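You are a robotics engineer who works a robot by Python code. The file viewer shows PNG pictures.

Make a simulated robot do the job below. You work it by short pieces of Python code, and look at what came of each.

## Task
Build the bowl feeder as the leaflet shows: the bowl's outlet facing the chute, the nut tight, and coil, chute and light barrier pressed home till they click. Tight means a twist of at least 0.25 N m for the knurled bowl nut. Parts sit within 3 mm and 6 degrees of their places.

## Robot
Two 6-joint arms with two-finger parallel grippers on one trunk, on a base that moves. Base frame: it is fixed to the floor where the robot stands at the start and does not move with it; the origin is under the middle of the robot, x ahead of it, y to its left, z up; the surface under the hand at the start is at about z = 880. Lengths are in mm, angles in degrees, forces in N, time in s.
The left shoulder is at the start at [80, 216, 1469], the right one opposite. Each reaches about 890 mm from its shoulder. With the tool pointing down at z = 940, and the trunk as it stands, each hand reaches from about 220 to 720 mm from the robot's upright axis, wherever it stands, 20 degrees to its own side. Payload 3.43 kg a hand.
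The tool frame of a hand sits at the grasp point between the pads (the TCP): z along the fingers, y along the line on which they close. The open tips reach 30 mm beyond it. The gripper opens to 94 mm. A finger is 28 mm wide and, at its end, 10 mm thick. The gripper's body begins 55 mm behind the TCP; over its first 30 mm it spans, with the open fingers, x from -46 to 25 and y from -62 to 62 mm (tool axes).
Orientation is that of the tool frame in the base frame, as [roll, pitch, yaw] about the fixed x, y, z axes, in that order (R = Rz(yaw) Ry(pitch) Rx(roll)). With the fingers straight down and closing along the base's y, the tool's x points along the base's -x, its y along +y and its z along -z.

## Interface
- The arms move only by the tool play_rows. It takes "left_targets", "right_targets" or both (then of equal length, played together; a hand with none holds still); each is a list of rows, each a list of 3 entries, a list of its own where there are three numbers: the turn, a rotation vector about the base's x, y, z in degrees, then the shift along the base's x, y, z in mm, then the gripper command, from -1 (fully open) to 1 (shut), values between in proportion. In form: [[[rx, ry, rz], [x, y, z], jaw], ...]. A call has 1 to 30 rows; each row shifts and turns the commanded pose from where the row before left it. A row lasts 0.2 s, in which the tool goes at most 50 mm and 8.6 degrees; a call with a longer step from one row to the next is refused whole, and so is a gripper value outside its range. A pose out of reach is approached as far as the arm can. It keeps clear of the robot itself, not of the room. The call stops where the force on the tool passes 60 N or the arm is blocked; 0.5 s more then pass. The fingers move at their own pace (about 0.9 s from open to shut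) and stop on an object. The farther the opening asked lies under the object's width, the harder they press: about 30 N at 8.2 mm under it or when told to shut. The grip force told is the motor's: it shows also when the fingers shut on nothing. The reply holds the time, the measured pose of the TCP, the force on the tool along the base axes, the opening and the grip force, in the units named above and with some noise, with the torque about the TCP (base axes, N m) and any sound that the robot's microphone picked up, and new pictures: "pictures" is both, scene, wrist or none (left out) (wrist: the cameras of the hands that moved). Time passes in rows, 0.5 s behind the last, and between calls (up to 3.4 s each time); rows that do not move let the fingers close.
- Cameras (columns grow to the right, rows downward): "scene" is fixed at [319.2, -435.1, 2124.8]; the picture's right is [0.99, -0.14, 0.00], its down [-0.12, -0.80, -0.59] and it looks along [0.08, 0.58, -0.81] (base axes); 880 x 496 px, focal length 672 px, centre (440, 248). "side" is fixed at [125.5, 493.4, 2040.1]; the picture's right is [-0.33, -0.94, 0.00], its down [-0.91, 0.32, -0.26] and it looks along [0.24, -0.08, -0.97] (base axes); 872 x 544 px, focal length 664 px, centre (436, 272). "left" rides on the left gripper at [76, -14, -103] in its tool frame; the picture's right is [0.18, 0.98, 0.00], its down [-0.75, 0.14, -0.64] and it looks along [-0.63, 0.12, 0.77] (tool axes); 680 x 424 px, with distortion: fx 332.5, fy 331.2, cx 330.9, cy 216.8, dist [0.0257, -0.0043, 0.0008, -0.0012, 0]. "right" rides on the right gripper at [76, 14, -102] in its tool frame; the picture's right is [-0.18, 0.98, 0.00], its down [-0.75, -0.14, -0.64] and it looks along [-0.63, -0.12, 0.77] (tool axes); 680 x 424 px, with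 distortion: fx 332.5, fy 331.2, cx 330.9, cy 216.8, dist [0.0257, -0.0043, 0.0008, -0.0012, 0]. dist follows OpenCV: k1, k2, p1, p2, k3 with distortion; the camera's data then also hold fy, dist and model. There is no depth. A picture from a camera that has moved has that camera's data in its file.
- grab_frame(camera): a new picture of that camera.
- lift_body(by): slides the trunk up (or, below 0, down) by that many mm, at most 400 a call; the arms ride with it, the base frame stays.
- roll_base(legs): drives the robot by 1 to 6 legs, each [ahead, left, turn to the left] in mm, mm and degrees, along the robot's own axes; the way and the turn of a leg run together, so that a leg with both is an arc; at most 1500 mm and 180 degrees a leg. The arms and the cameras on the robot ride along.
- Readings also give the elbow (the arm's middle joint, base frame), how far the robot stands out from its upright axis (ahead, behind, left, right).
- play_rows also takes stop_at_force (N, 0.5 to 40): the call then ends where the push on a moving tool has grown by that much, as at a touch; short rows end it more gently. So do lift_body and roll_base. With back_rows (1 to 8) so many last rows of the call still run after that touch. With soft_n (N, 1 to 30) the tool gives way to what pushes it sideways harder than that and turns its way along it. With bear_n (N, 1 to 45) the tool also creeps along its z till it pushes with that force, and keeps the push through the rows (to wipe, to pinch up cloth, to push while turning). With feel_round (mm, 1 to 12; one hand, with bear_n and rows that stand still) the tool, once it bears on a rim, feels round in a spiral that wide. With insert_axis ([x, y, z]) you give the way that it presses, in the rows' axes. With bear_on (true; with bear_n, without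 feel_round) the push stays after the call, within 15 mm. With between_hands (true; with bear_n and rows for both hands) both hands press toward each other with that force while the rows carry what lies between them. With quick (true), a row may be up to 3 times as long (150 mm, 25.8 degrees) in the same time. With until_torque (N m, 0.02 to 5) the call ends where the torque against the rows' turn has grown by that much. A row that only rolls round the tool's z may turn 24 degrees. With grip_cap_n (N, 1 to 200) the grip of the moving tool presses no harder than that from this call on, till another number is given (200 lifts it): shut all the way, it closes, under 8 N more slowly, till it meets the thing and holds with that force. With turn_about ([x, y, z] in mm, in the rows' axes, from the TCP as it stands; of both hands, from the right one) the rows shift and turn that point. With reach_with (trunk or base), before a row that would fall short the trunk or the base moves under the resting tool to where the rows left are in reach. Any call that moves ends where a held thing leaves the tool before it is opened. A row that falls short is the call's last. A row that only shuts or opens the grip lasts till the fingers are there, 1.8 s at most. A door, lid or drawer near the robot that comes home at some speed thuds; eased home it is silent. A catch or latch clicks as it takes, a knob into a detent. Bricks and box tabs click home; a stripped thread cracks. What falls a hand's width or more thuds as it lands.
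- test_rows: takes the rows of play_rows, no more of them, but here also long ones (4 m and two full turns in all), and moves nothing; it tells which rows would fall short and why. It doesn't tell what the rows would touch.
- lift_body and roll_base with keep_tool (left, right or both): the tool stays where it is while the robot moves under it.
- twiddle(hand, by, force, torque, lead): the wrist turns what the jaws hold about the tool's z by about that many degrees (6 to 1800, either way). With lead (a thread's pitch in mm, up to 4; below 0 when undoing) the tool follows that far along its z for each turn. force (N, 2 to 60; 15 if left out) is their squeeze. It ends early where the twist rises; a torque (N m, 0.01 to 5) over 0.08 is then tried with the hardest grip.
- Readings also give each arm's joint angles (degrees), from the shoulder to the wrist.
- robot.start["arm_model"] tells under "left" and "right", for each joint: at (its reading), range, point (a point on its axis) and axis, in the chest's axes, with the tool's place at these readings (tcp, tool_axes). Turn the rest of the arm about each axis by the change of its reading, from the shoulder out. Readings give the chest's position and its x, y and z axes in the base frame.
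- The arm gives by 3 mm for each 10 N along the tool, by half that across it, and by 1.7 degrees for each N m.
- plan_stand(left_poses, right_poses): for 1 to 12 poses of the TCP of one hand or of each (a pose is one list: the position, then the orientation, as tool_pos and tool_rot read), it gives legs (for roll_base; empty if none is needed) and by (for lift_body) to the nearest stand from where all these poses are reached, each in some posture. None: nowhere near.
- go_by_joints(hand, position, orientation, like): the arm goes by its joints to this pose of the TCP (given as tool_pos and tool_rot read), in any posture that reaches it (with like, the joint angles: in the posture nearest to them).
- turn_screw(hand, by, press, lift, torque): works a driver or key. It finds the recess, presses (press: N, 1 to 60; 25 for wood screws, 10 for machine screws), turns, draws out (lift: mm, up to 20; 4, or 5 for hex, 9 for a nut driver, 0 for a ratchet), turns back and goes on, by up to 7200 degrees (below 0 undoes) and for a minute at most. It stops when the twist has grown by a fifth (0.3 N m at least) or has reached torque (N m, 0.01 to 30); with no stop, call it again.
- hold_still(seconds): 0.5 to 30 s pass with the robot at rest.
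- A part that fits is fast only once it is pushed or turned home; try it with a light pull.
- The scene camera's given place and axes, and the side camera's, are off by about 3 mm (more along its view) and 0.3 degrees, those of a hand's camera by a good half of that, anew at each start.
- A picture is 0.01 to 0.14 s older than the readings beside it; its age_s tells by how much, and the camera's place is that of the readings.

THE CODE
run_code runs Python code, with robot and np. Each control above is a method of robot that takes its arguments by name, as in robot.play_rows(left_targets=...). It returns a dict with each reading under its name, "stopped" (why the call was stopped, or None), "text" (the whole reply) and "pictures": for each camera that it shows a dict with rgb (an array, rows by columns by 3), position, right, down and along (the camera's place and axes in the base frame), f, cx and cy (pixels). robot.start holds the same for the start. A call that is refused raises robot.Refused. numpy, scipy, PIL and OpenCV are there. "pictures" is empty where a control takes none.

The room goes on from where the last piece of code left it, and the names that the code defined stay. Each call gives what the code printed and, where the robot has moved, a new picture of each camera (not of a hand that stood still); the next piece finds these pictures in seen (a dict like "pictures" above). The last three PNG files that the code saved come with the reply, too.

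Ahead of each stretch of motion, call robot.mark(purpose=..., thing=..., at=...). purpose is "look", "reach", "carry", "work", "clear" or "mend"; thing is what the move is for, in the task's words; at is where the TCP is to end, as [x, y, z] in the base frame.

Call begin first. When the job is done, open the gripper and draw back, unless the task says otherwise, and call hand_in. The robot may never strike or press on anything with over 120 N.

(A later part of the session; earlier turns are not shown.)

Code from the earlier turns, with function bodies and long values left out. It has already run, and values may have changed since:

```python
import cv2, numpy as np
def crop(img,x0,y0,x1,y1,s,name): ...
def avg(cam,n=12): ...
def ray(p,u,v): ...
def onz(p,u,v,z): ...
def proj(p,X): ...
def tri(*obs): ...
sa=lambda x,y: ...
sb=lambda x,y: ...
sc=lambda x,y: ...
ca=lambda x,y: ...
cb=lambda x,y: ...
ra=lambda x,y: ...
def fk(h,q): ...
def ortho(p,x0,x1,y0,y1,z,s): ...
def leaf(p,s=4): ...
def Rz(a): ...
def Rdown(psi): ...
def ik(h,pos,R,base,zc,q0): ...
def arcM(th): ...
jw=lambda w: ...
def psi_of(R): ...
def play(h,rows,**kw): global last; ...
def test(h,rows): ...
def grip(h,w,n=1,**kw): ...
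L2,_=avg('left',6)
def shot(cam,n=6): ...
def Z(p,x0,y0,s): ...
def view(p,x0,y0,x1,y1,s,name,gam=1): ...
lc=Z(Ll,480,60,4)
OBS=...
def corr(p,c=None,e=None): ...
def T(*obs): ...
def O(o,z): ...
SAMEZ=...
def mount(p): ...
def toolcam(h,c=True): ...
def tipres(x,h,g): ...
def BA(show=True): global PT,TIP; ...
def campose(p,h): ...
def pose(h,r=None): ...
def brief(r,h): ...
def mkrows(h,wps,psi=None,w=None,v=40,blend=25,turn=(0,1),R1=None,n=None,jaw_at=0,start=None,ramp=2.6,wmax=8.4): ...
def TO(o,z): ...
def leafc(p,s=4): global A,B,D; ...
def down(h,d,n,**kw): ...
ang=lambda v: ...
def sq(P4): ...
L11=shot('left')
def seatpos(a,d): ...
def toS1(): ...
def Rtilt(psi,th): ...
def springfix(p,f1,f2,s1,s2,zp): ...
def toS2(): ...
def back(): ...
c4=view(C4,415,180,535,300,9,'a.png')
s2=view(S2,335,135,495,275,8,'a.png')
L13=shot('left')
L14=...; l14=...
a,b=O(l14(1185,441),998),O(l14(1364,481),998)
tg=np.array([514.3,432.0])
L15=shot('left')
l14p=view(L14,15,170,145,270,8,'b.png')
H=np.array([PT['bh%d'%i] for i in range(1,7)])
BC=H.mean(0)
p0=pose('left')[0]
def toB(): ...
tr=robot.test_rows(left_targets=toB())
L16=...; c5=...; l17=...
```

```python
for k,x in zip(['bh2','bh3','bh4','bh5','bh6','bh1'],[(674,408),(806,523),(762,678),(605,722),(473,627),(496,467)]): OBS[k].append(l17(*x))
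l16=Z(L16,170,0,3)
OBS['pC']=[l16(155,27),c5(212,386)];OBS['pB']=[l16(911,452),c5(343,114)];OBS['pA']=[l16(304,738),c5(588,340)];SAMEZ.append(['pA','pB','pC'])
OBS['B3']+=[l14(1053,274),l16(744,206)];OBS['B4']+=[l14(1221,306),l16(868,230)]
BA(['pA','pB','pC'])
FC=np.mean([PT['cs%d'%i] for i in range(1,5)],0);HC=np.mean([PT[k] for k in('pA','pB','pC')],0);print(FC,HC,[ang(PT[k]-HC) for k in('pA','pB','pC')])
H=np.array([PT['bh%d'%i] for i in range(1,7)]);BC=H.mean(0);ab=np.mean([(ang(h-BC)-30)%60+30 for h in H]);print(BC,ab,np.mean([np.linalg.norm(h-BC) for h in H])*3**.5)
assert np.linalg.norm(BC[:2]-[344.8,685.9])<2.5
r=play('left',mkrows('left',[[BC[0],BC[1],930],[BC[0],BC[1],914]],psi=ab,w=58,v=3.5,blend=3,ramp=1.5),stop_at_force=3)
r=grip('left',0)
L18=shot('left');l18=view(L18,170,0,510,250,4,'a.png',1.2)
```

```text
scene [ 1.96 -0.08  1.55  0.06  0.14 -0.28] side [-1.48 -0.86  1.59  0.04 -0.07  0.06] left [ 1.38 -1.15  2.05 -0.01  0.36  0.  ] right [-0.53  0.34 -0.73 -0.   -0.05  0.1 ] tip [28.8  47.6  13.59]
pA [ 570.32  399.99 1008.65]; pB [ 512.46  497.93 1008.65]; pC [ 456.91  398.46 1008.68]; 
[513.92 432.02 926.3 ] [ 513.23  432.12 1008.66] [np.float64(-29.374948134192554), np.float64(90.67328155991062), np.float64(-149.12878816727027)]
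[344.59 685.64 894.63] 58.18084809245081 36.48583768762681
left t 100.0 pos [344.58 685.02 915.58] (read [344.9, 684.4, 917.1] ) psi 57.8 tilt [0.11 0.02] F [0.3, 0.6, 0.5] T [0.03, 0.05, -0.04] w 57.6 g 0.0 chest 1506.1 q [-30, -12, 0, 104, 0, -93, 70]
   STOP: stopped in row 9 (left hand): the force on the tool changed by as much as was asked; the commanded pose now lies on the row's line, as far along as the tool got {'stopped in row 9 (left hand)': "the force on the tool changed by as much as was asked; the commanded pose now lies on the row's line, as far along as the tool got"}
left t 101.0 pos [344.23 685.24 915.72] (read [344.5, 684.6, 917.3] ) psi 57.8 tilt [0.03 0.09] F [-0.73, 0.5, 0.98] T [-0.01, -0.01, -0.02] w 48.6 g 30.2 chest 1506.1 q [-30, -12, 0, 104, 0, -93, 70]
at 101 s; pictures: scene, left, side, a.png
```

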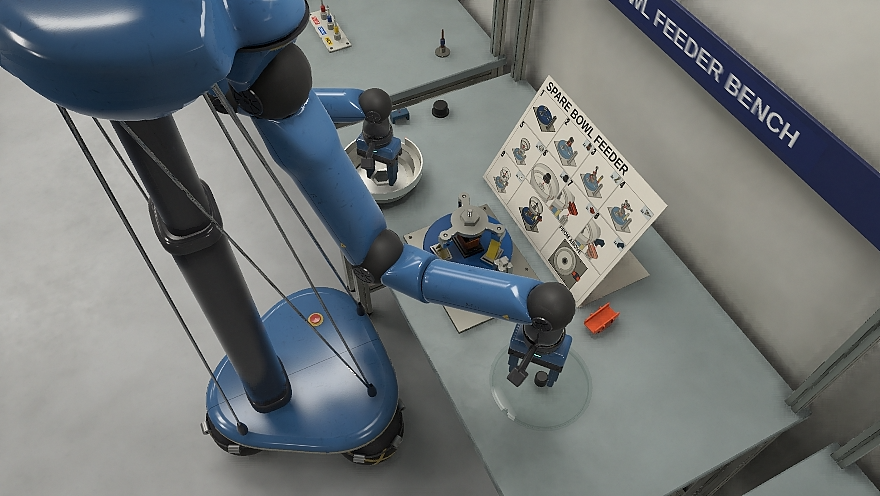

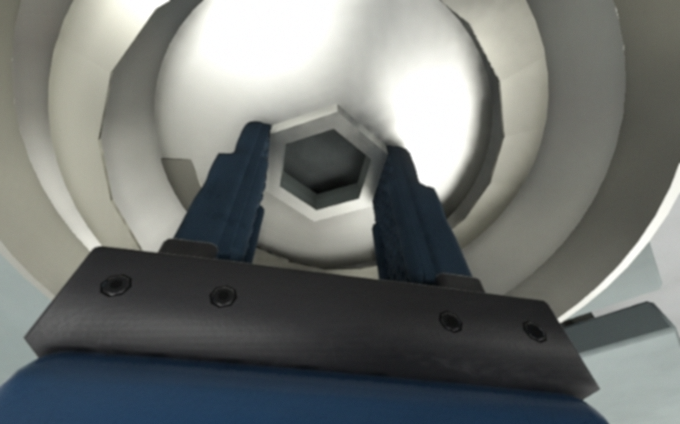

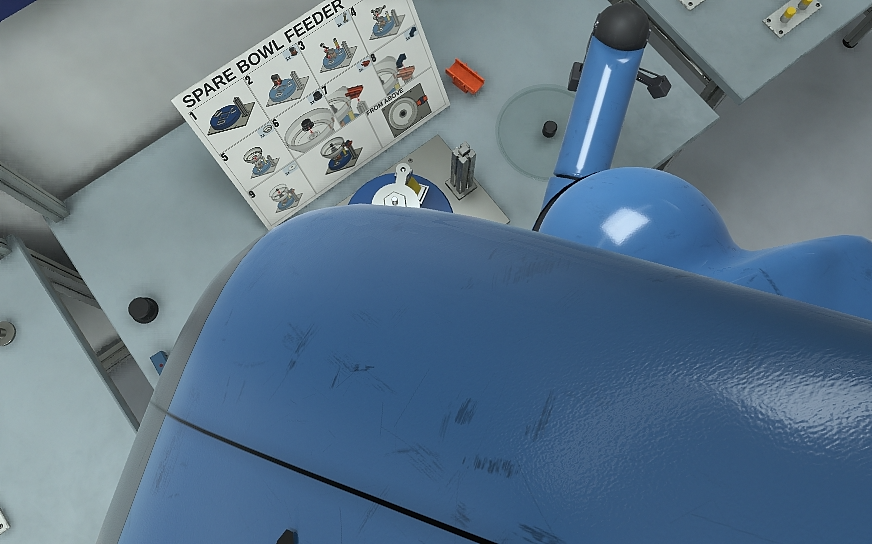

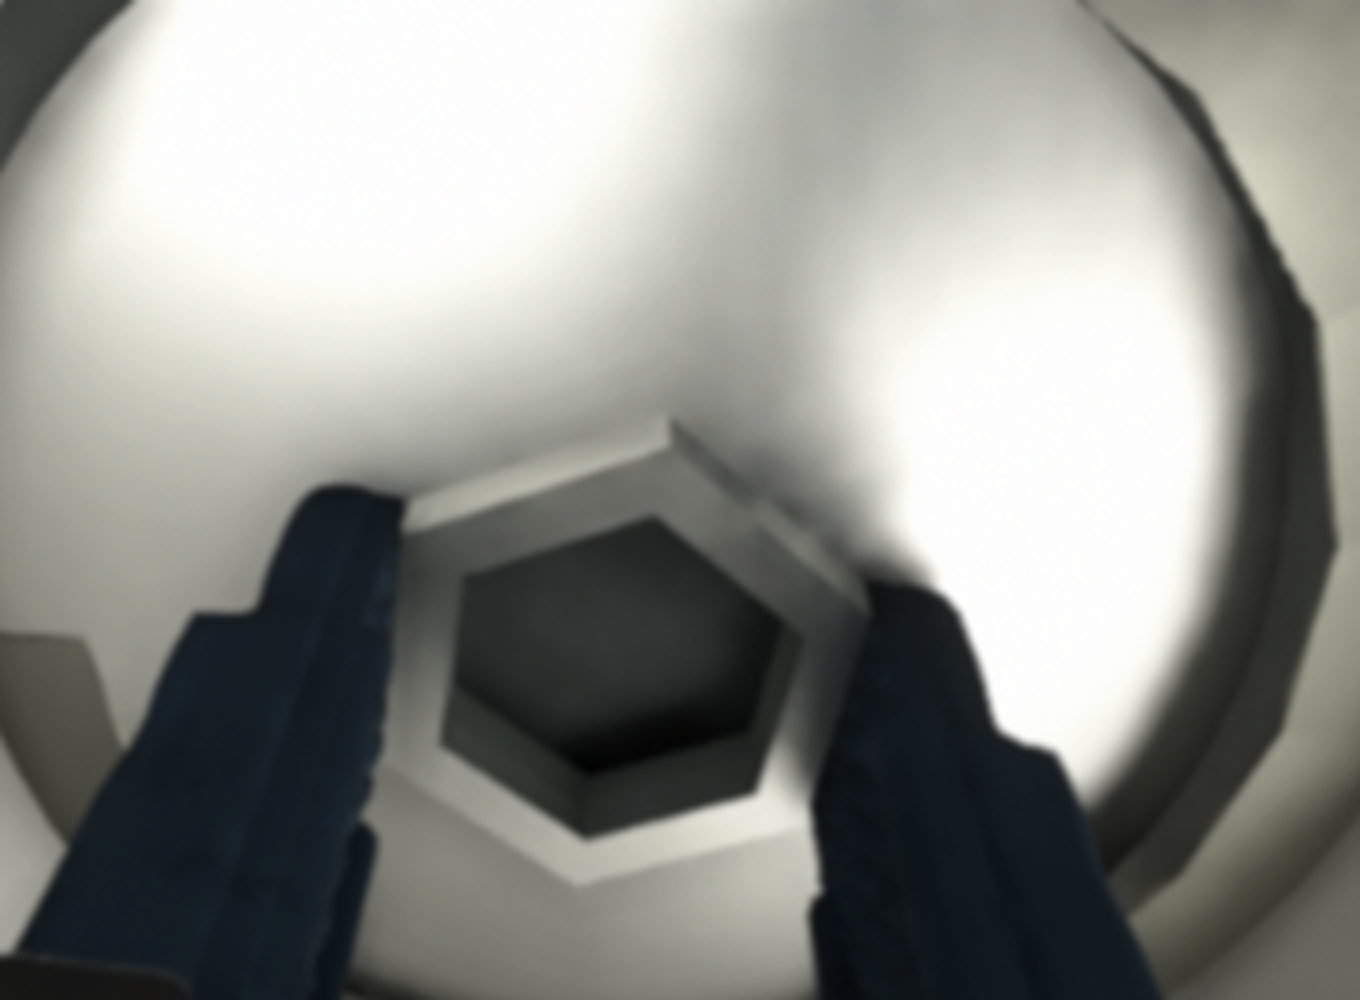

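```python
zp=L18['tool'][0][2]
hx=np.array([TO(l18(*x),zp-BC[2]) for x in [(654,513),(804,640),(757,793),(588,840),(440,742),(462,577)]]);print('hub in tool',hx.mean(0),np.mean([(ang(Rdown(0)@(h-hx.mean(0)))+30)%60-30 for h in hx]))
robot.mark(purpose='carry',thing='bowl',at=[HC[0],HC[1],zp+130])
r=play('left',[[[0,0,0],[0,0,d],1] for d in (1.5,3,5,6,5,3)])
p0=pose('left')[0]
rows=mkrows('left',[[470,650,1038],[517,568,1078],[HC[0],HC[1],1086],[HC[0],HC[1],1074]],psi=-72,v=18,blend=22,ramp=5,turn=(.03,.88),wmax=7.5)
tr=robot.test_rows(left_targets=rows);print(len(rows),tr['text'])
L19=shot('left');d=np.abs(L19['rgb'][100:125,300:370].astype(float)-L18['rgb'][100:125,300:370]).mean();print('diff',d)
view(L19,170,0,510,250,4,'a.png',1.2)
```

```text
hub in tool [-0.52 -0.11 21.09] -0.2916778571722845
left t 102.6 pos [344.55 684.9  940.71] (read [344.8, 686.5, 941.3] ) psi 57.9 tilt [-0.03 -0.06] F [-0.5, -0.8, -6.3] T [-0.02, 0.03, 0.0] w 48.6 g 30.4 chest 1506.1 q [-29, -12, 0, 108, 0, -97, 70]
28 every row is in reach
diff 2.82
at 103 s; pictures: scene, left, side, a.png
```

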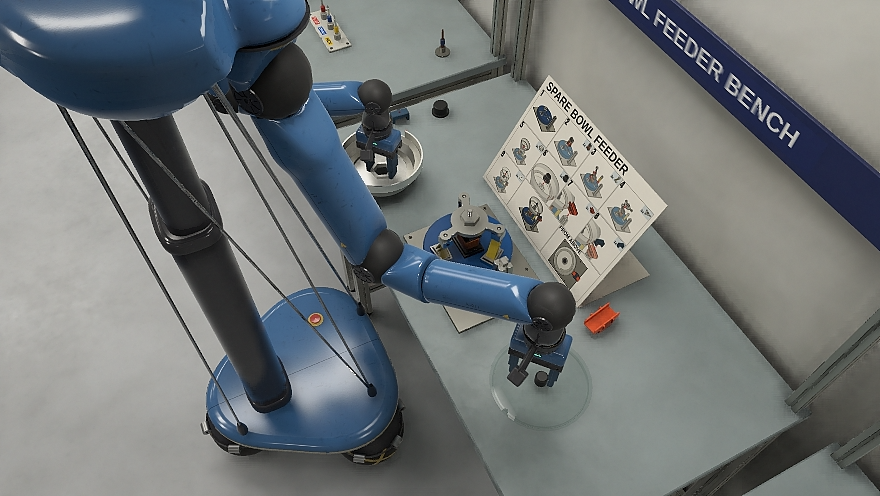

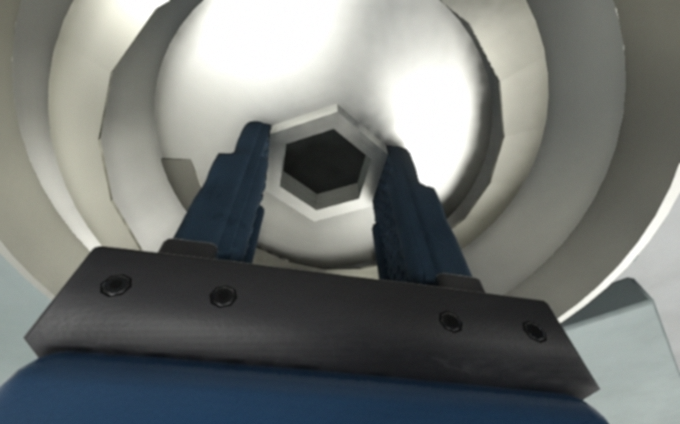

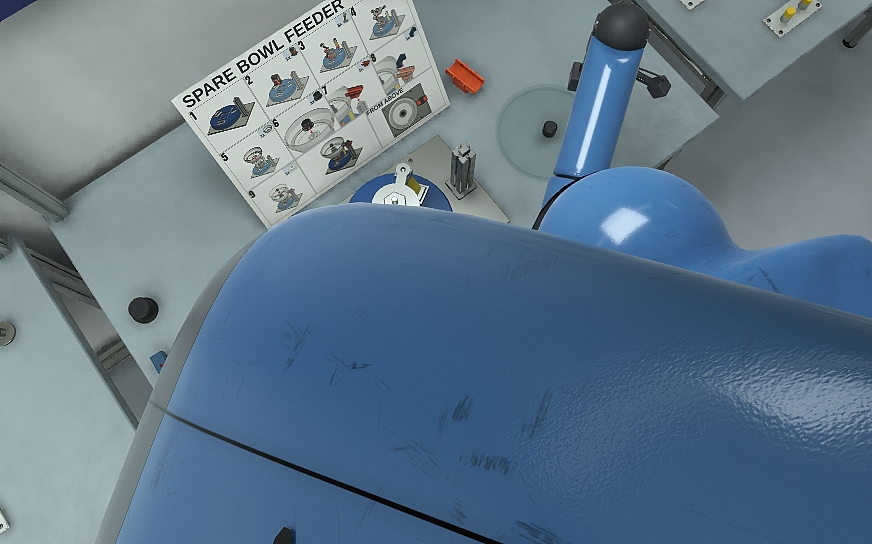

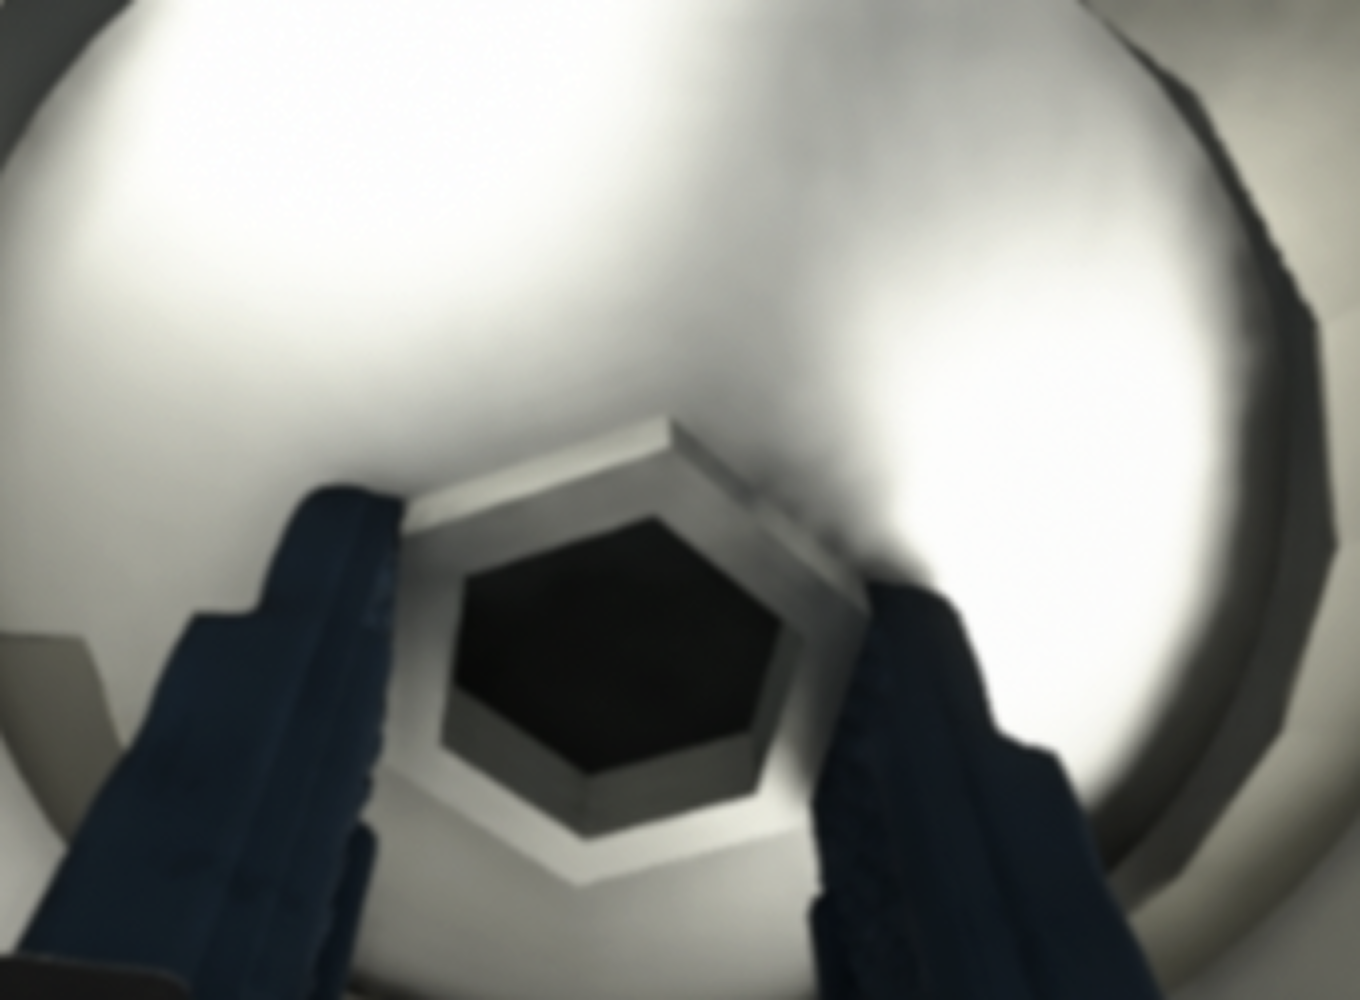

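```python
r=play('left',rows)
L20=shot('left');l20=view(L20,240,85,410,235,7,'a.png',.7)
```

```text
left t 108.5 pos [ 512.53  433.26 1074.07] (read [513.6, 433.0, 1074.8] ) psi -71.8 tilt [0.1  0.08] F [-0.5, 0.1, -5.2] T [0.02, -0.01, -0.01] w 48.6 g 30.2 chest 1506.1 q [-52, 33, 0, 74, 0, -107, -37]
at 109 s; pictures: scene, left, side, a.png
```

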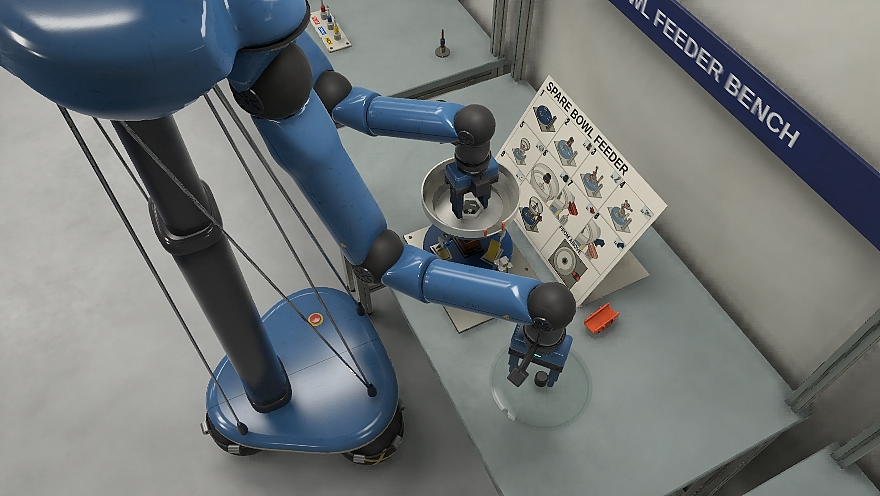

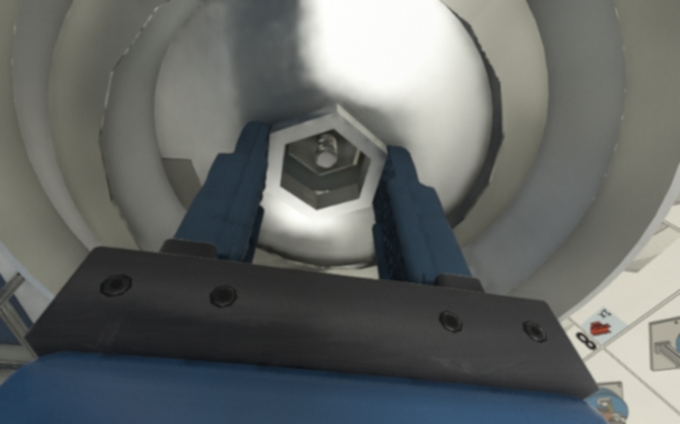

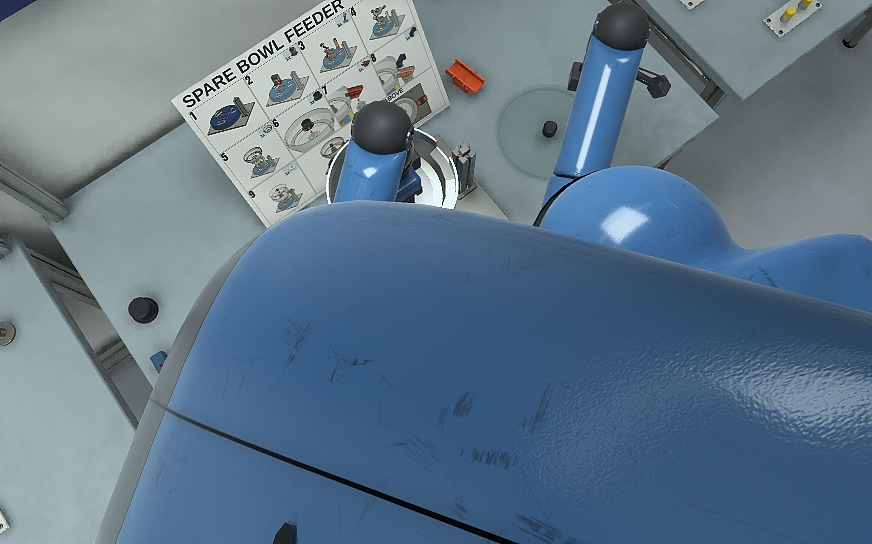

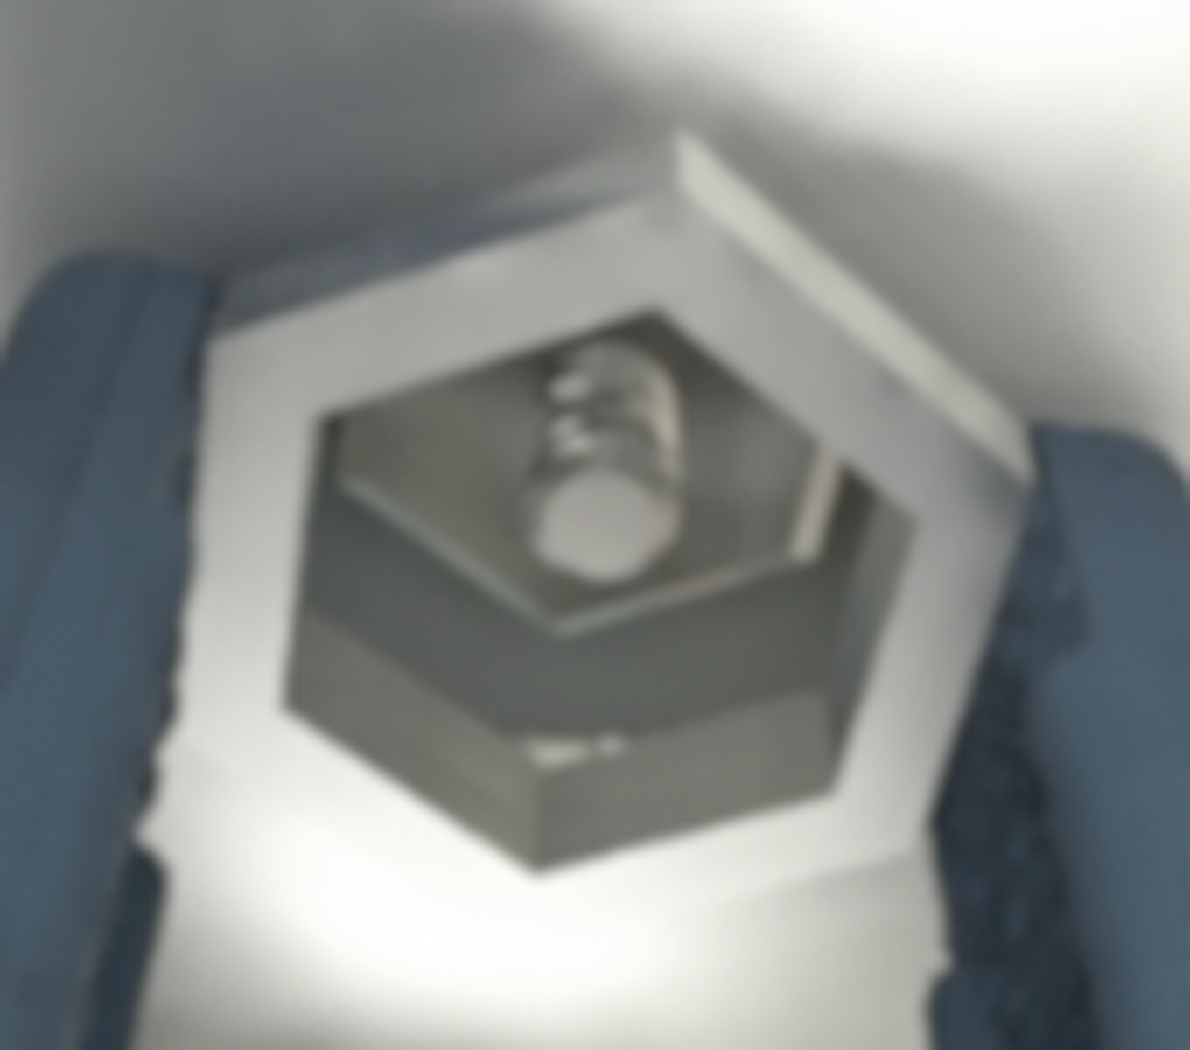

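```python
zs=PT['stud'][2]+120;print(zs)
st_=O(l20(600,525),zs);print('stud',st_,T(l20(600,525),l16(464,590),c5(386,215)))
t,R=L20['tool'];hub=t+R@hx.mean(0);print('hub',hub)
v=[O(l20(*x),1019) for x in [(338,484),(560,636),(814,562)]];print(ang(v[2]-v[0]),(v[0]+v[2])-v[1])
tg=(t+((st_+HC)/2-hub))[:2];print(tg)
assert np.linalg.norm(tg-HC[:2])<2.5
r=play('left',mkrows('left',[[*tg,1066],[*tg,zp+126]],psi=-71.7,v=3.5,blend=3,ramp=1.6),stop_at_force=10)
L21=shot('left');l21=view(L21,240,85,410,235,6,'a.png',.7);print(zp+130)
```

```text
1037.5380858241122
stud [ 514.24  430.72 1037.54] (array([ 513.79,  431.78, 1039.59]), [0.11, 0.07, 0.18])
hub [ 512.63  432.76 1052.98]
18.30794214798101 [ 514.36  430.24 1019.  ]
[513.64 431.92]
left t 111.3 pos [ 512.59  431.93 1046.  ] (read [513.9, 430.5, 1047.9] ) psi -71.8 tilt [-0.17  0.08] F [-1.6, 1.9, -3.8] T [-0.03, -0.03, 0.03] w 48.6 g 29.3 chest 1506.0 q [-52, 33, 0, 69, 0, -102, -37]
   STOP: stopped in row 11 (left hand): the force on the tool changed by as much as was asked; the commanded pose now lies on the row's line, as far along as the tool got {'stopped in row 11 (left hand)': "the force on the tool changed by as much as was asked; the commanded pose now lies on the row's line, as far along as the tool got"}
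1045.7218971622272
at 111 s; pictures: scene, left, side, a.png
```

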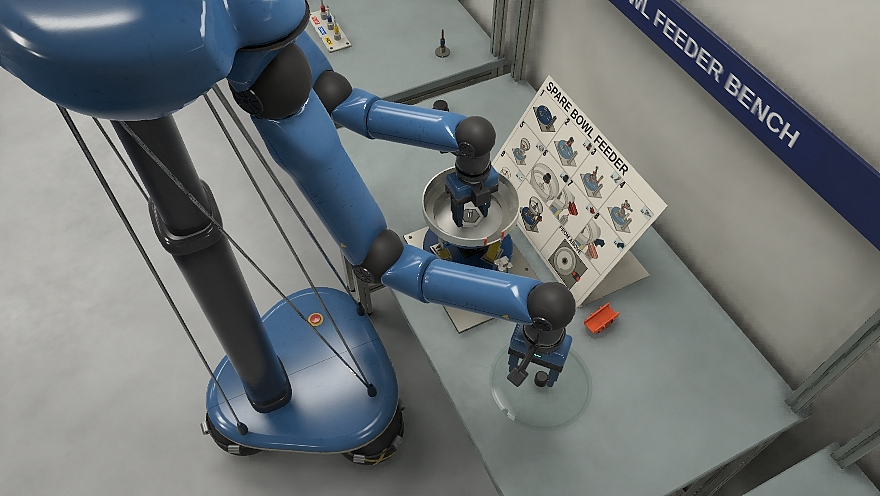

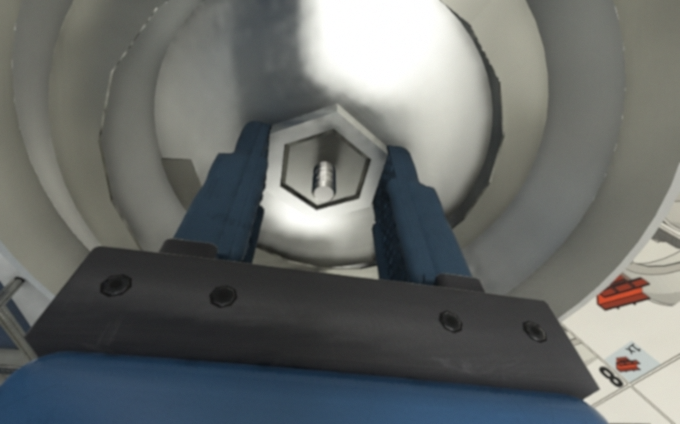

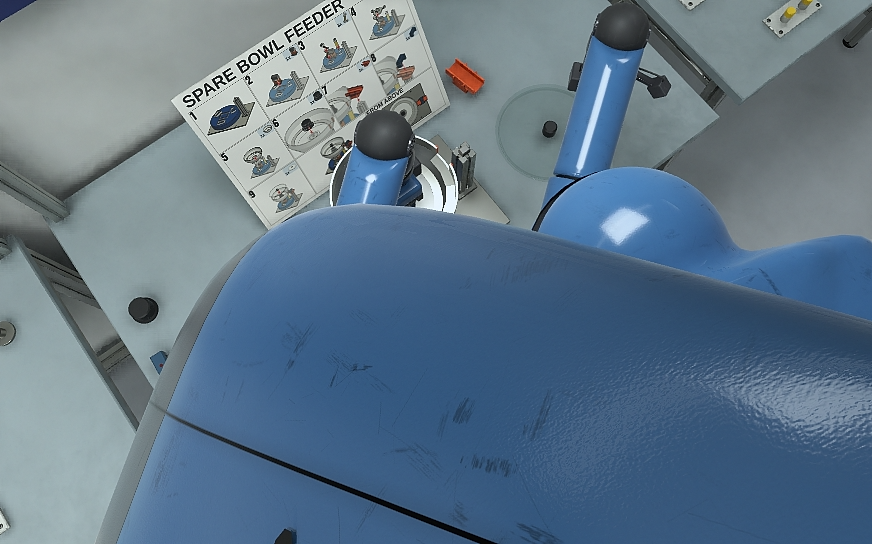

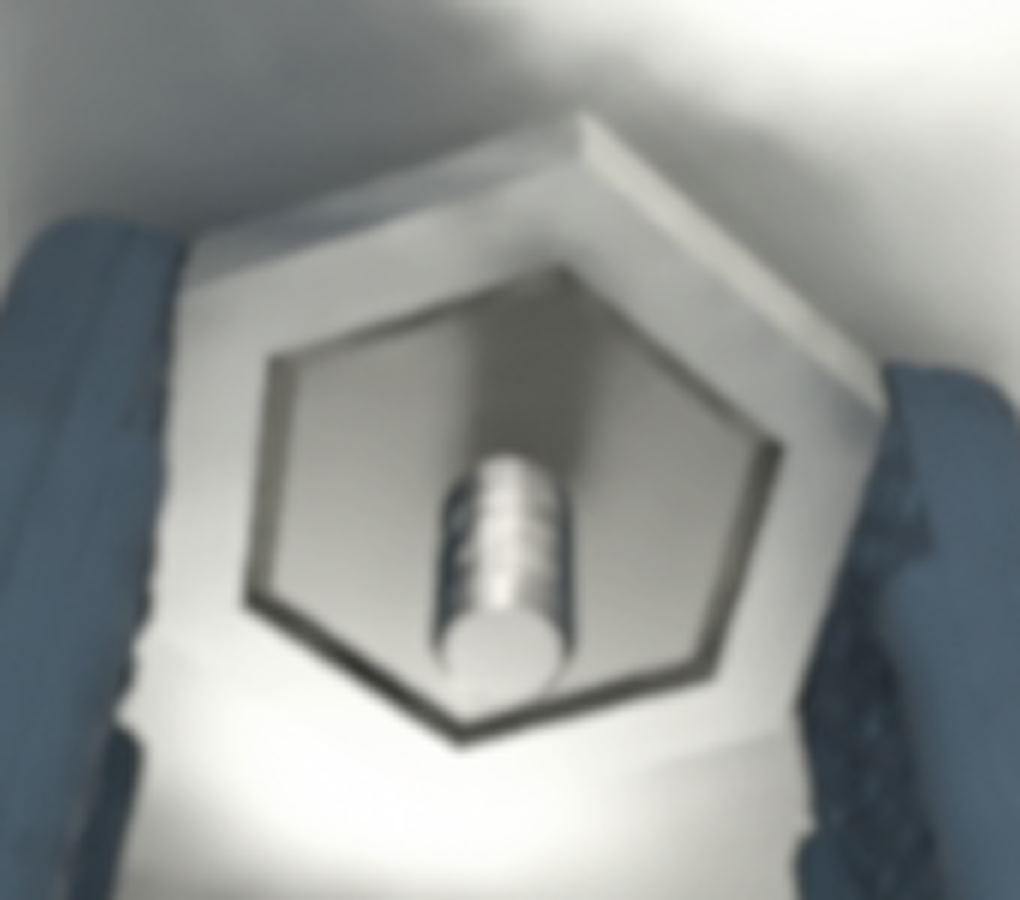

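```python
p0=pose('left')[0];NP=PT['nut'];print(NP)
def toN(): return mkrows('left',[[p0[0]+4,p0[1]+4,1116],[588,550,1118],[NP[0],NP[1],985],[NP[0],NP[1],942]],psi=5,w=58,v=42,blend=25,turn=(.2,.9))
tr=robot.test_rows(left_targets=toN());print(tr['text'])
if 'every row' in tr['text']:
    robot.mark(purpose='clear',thing='bowl',at=[p0[0],p0[1],1116])
    r=play('left',[[[0,0,0],[0,0,-1.5],1],[[0,0,0],[0,0,0],jw(58)]])
    robot.mark(purpose='reach',thing='bowl nut',at=[NP[0],NP[1],918])
    r=play('left',toN())
    L22=shot('left');l22=view(L22,230,50,430,230,6,'a.png',.55)
    C6=shot('scene',8);c6=view(C6,405,155,545,295,6,'b.png')
```

```text
[521.47 907.87 905.04]
every row is in reach
left t 112.5 pos [ 514.2   430.4  1046.16] (read [514.2, 430.0, 1047.4] ) psi -71.8 tilt [0.05 0.06] F [0.6, -1.4, 1.8] T [-0.03, 0.07, 0.02] w 58.0 g 0.0 chest 1506.2 q [-52, 33, 0, 69, 0, -102, -37]
left t 116.5 pos [520.41 908.83 941.43] (read [520.4, 908.7, 942.3] ) psi 4.8 tilt [-0.09 -0.43] F [0.5, 1.1, 0.2] T [0.02, 0.02, 0.02] w 57.9 g 0.2 chest 1504.6 q [3, 21, 0, 69, 0, -91, -15]
at 116 s; pictures: scene, left, side, a.png, b.png
```

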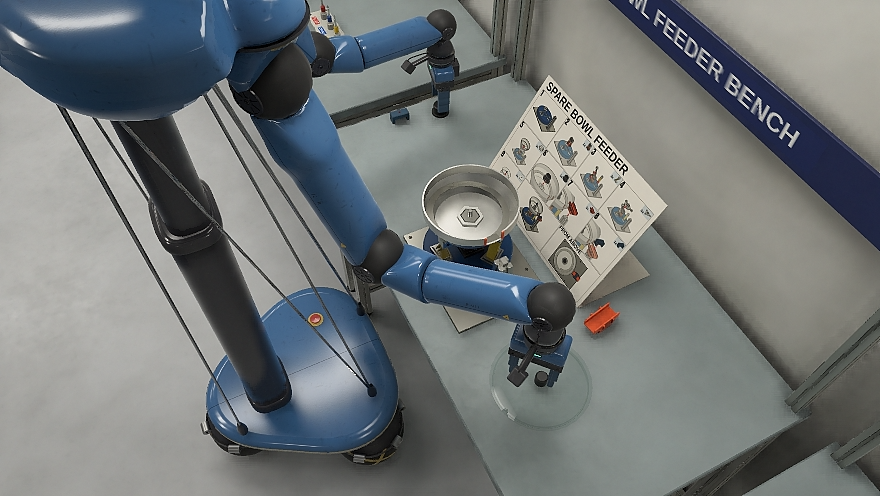

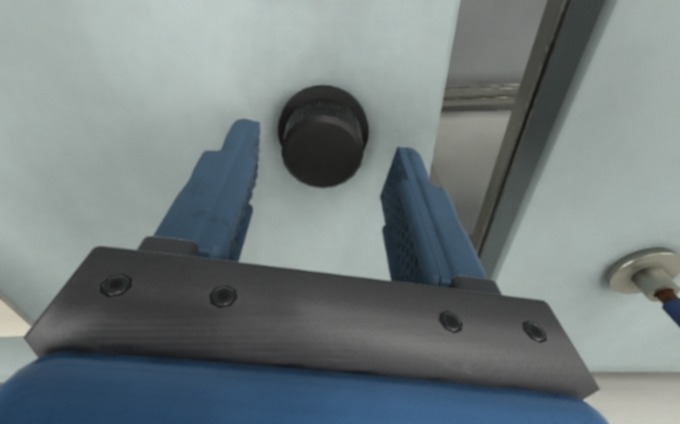

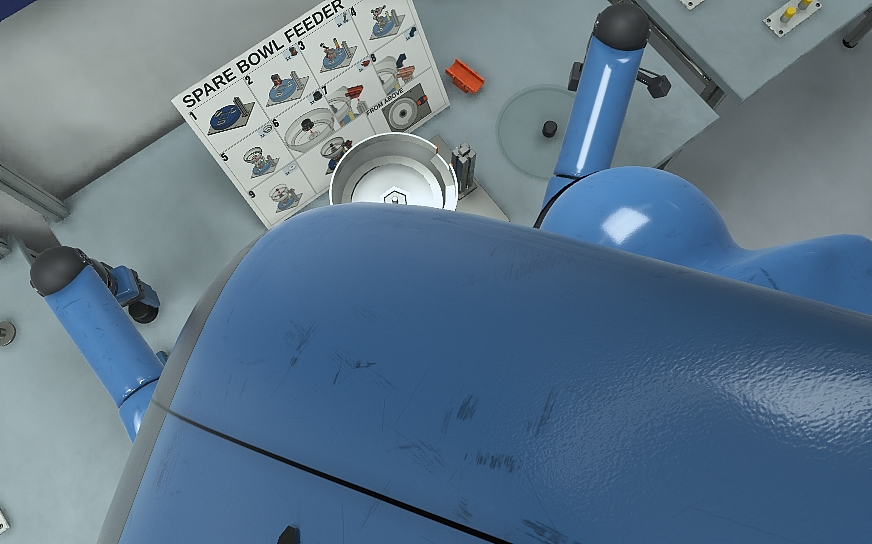

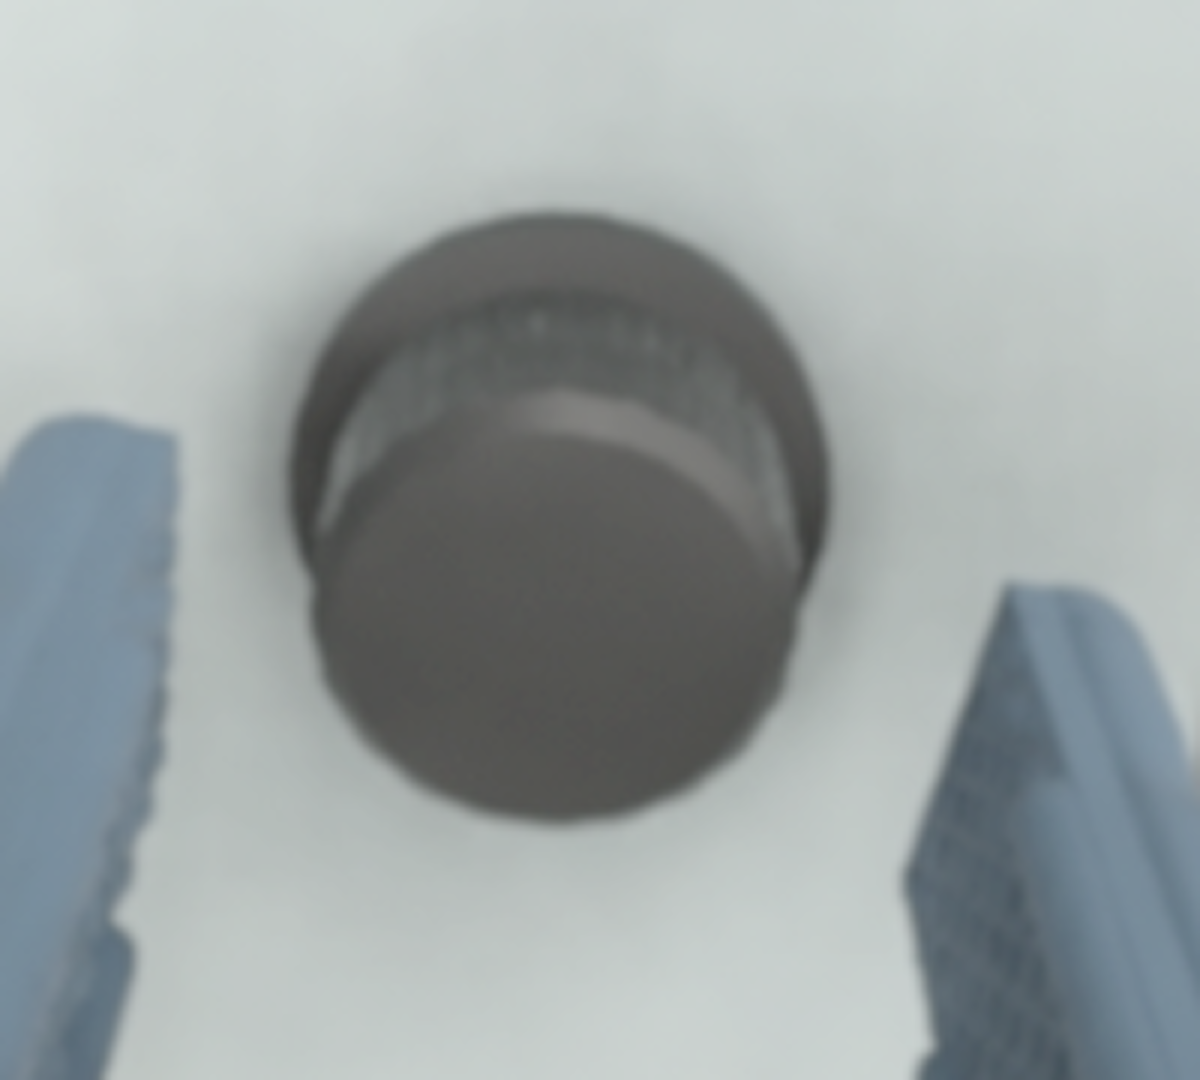

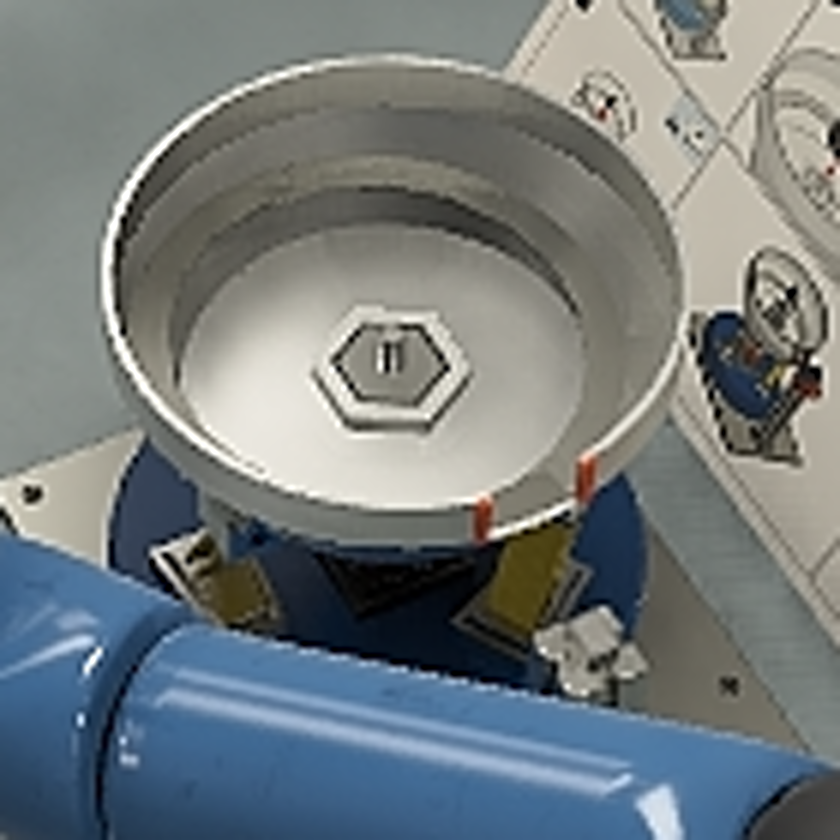

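```python
def circ(P_):
    P_=np.array(P_)[:,:2];A_=np.c_[2*P_,np.ones(len(P_))];x=np.linalg.lstsq(A_,(P_**2).sum(1),rcond=None)[0];return x[:2],(x[2]+x[:2]@x[:2])**.5
fl=[(560,211),(400,263),(305,400),(290,480),(720,268),(815,410),(830,490)];tp=[(560,436),(420,478),(337,610),(560,823),(400,767),(720,767),(700,482)];kb=[(560,288),(440,316),(360,390),(680,322),(755,395)]
cf=circ([O(l22(*x),880.5) for x in fl]);print('flange',cf)
for z in (904,905,906.5): print('top',z,circ([O(l22(*x),z) for x in tp]))
for z in (882,884,886): print('knurl base',z,[round(np.linalg.norm(O(l22(*x),z)[:2]-cf[0]),1) for x in kb])
nc=(cf[0]+circ([O(l22(*x),905) for x in tp])[0])/2;print(nc)
assert np.linalg.norm(nc-NP[:2])<3
r=play('left',mkrows('left',[[*nc,932],[*nc,916.5]],psi=5,w=48,v=8,blend=4,ramp=1.6))
r=grip('left',0)
L23=shot('left');l23=view(L23,230,70,430,250,6,'a.png',.55)
```

```text
flange (array([520.77, 907.27]), np.float64(23.150076186111587))
top 904 (array([522.75, 908.1 ]), np.float64(17.289124303617108))
top 905 (array([522.2 , 907.97]), np.float64(17.164452653354317))
top 906.5 (array([521.37, 907.79]), np.float64(16.977445178037016))
knurl base 882 [np.float64(17.9), np.float64(18.3), np.float64(19.0), np.float64(18.2), np.float64(18.7)]
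knurl base 884 [np.float64(18.6), np.float64(18.8), np.float64(19.2), np.float64(18.8), np.float64(19.0)]
knurl base 886 [np.float64(19.4), np.float64(19.4), np.float64(19.4), np.float64(19.4), np.float64(19.3)]
[521.48 907.62]
left t 117.7 pos [523.55 907.09 915.01] (read [522.5, 907.9, 917.6] ) psi 5.3 tilt [-0.19  0.16] F [0.2, -0.4, 0.3] T [0.0, 0.0, 0.02] w 47.5 g 0.1 chest 1504.6 q [2, 22, 0, 63, 0, -85, -14]
left t 118.8 pos [523.87 907.1  914.46] (read [523.2, 906.6, 916.3] ) psi 5.3 tilt [-0.23  0.16] F [0.04, -0.01, 0.05] T [0.01, 0.03, 0.0] w 36.6 g 30.1 chest 1504.6 q [2, 22, 0, 63, 0, -85, -14]
at 119 s; pictures: scene, left, side, a.png
```

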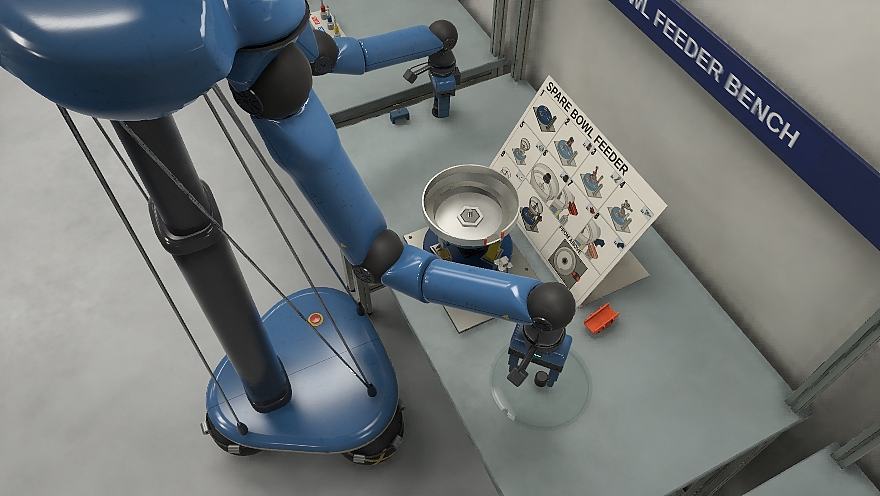

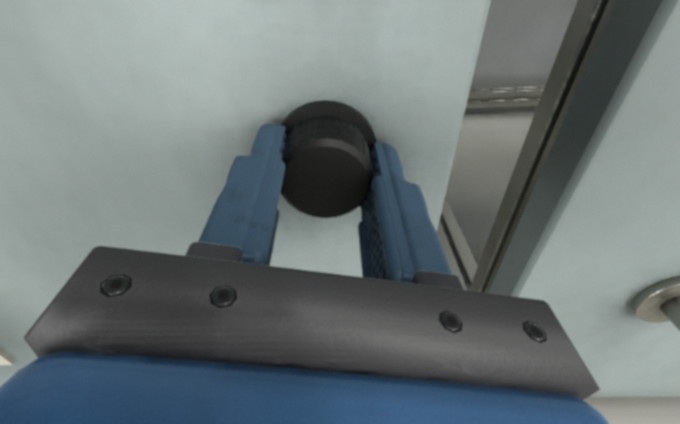

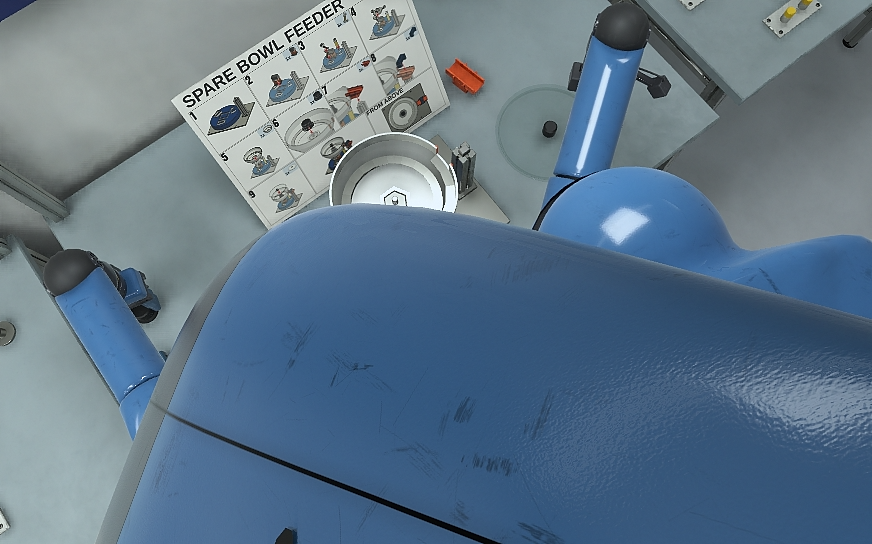

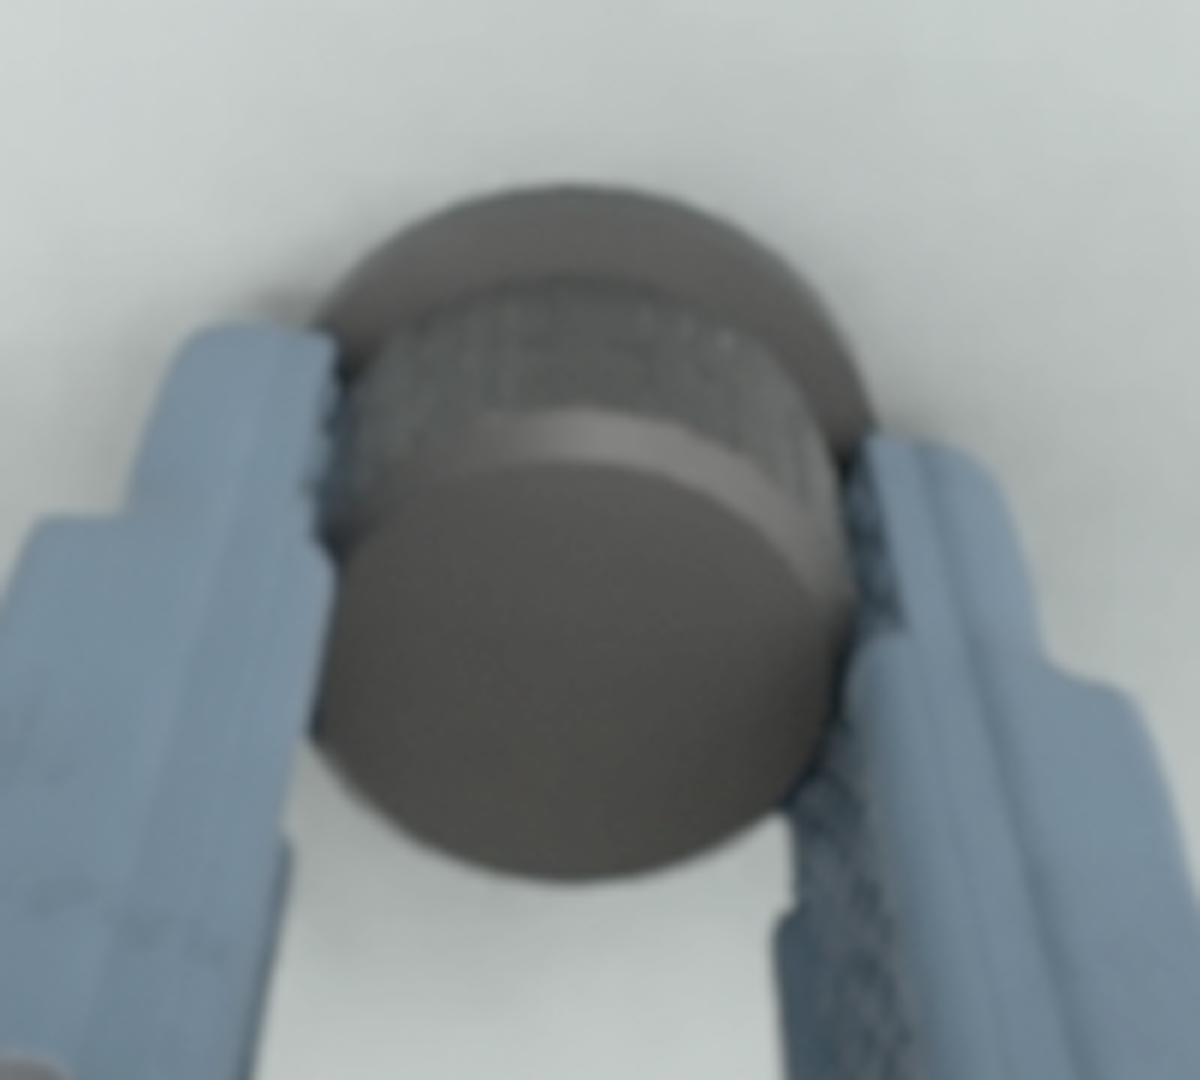

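```python
zp=L23['tool'][0][2]
tp=[(580,461),(430,497),(340,572),(720,497),(820,600),(572,884),(400,832),(318,748),(740,838)];fl=[(575,184),(420,228),(330,312),(740,240),(840,345),(876,425)]
for z in (905,906.5): print('top',z,circ([TO(l23(*x),zp-z) for x in tp]))
for z in (879,880.5): print('fl',z,circ([TO(l23(*x),zp-z) for x in fl]))
nt=np.r_[(circ([TO(l23(*x),zp-906.3) for x in tp])[0]+circ([TO(l23(*x),zp-879) for x in fl])[0])/2,zp-878.7];print(nt)
ST=np.array([513.6,431.7]);psN=110
tN=ST-(Rdown(psN)@nt)[:2];print(tN)
robot.mark(purpose='carry',thing='bowl nut',at=[*tN,1072])
p0=L23['tool'][0]
rows=mkrows('left',[[p0[0],p0[1],950],[565,720,1070],[590,560,1120],[*tN,1121],[*tN,1084]],psi=psN,v=30,blend=25,turn=(.08,.85),ramp=4)
tr=robot.test_rows(left_targets=rows);print(len(rows),tr['text'])
if 'every row' in tr['text']:
    r=play('left',rows)
    L24=shot('left');l24=view(L24,230,50,430,230,6,'a.png',.8)
```

```text
top 905 (array([1.14, 0.01]), np.float64(17.282525975236233))
top 906.5 (array([ 2.16, -0.16]), np.float64(17.047811972070864))
fl 879 (array([2.75, 0.02]), np.float64(22.42231208771796))
fl 880.5 (array([ 3.56, -0.12]), np.float64(22.175819896291504))
[ 2.39 -0.06 35.76]
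[512.73 433.92]
24 every row is in reach
left t 123.9 pos [ 511.47  435.15 1085.74] (read [510.4, 435.7, 1086.6] ) psi 109.5 tilt [0.12 0.44] F [0.1, 0.4, -0.9] T [0.06, 0.0, -0.02] w 36.6 g 29.9 chest 1504.6 q [-53, 33, 0, 76, 0, -109, 144]
at 124 s; pictures: scene, left, side, a.png
```

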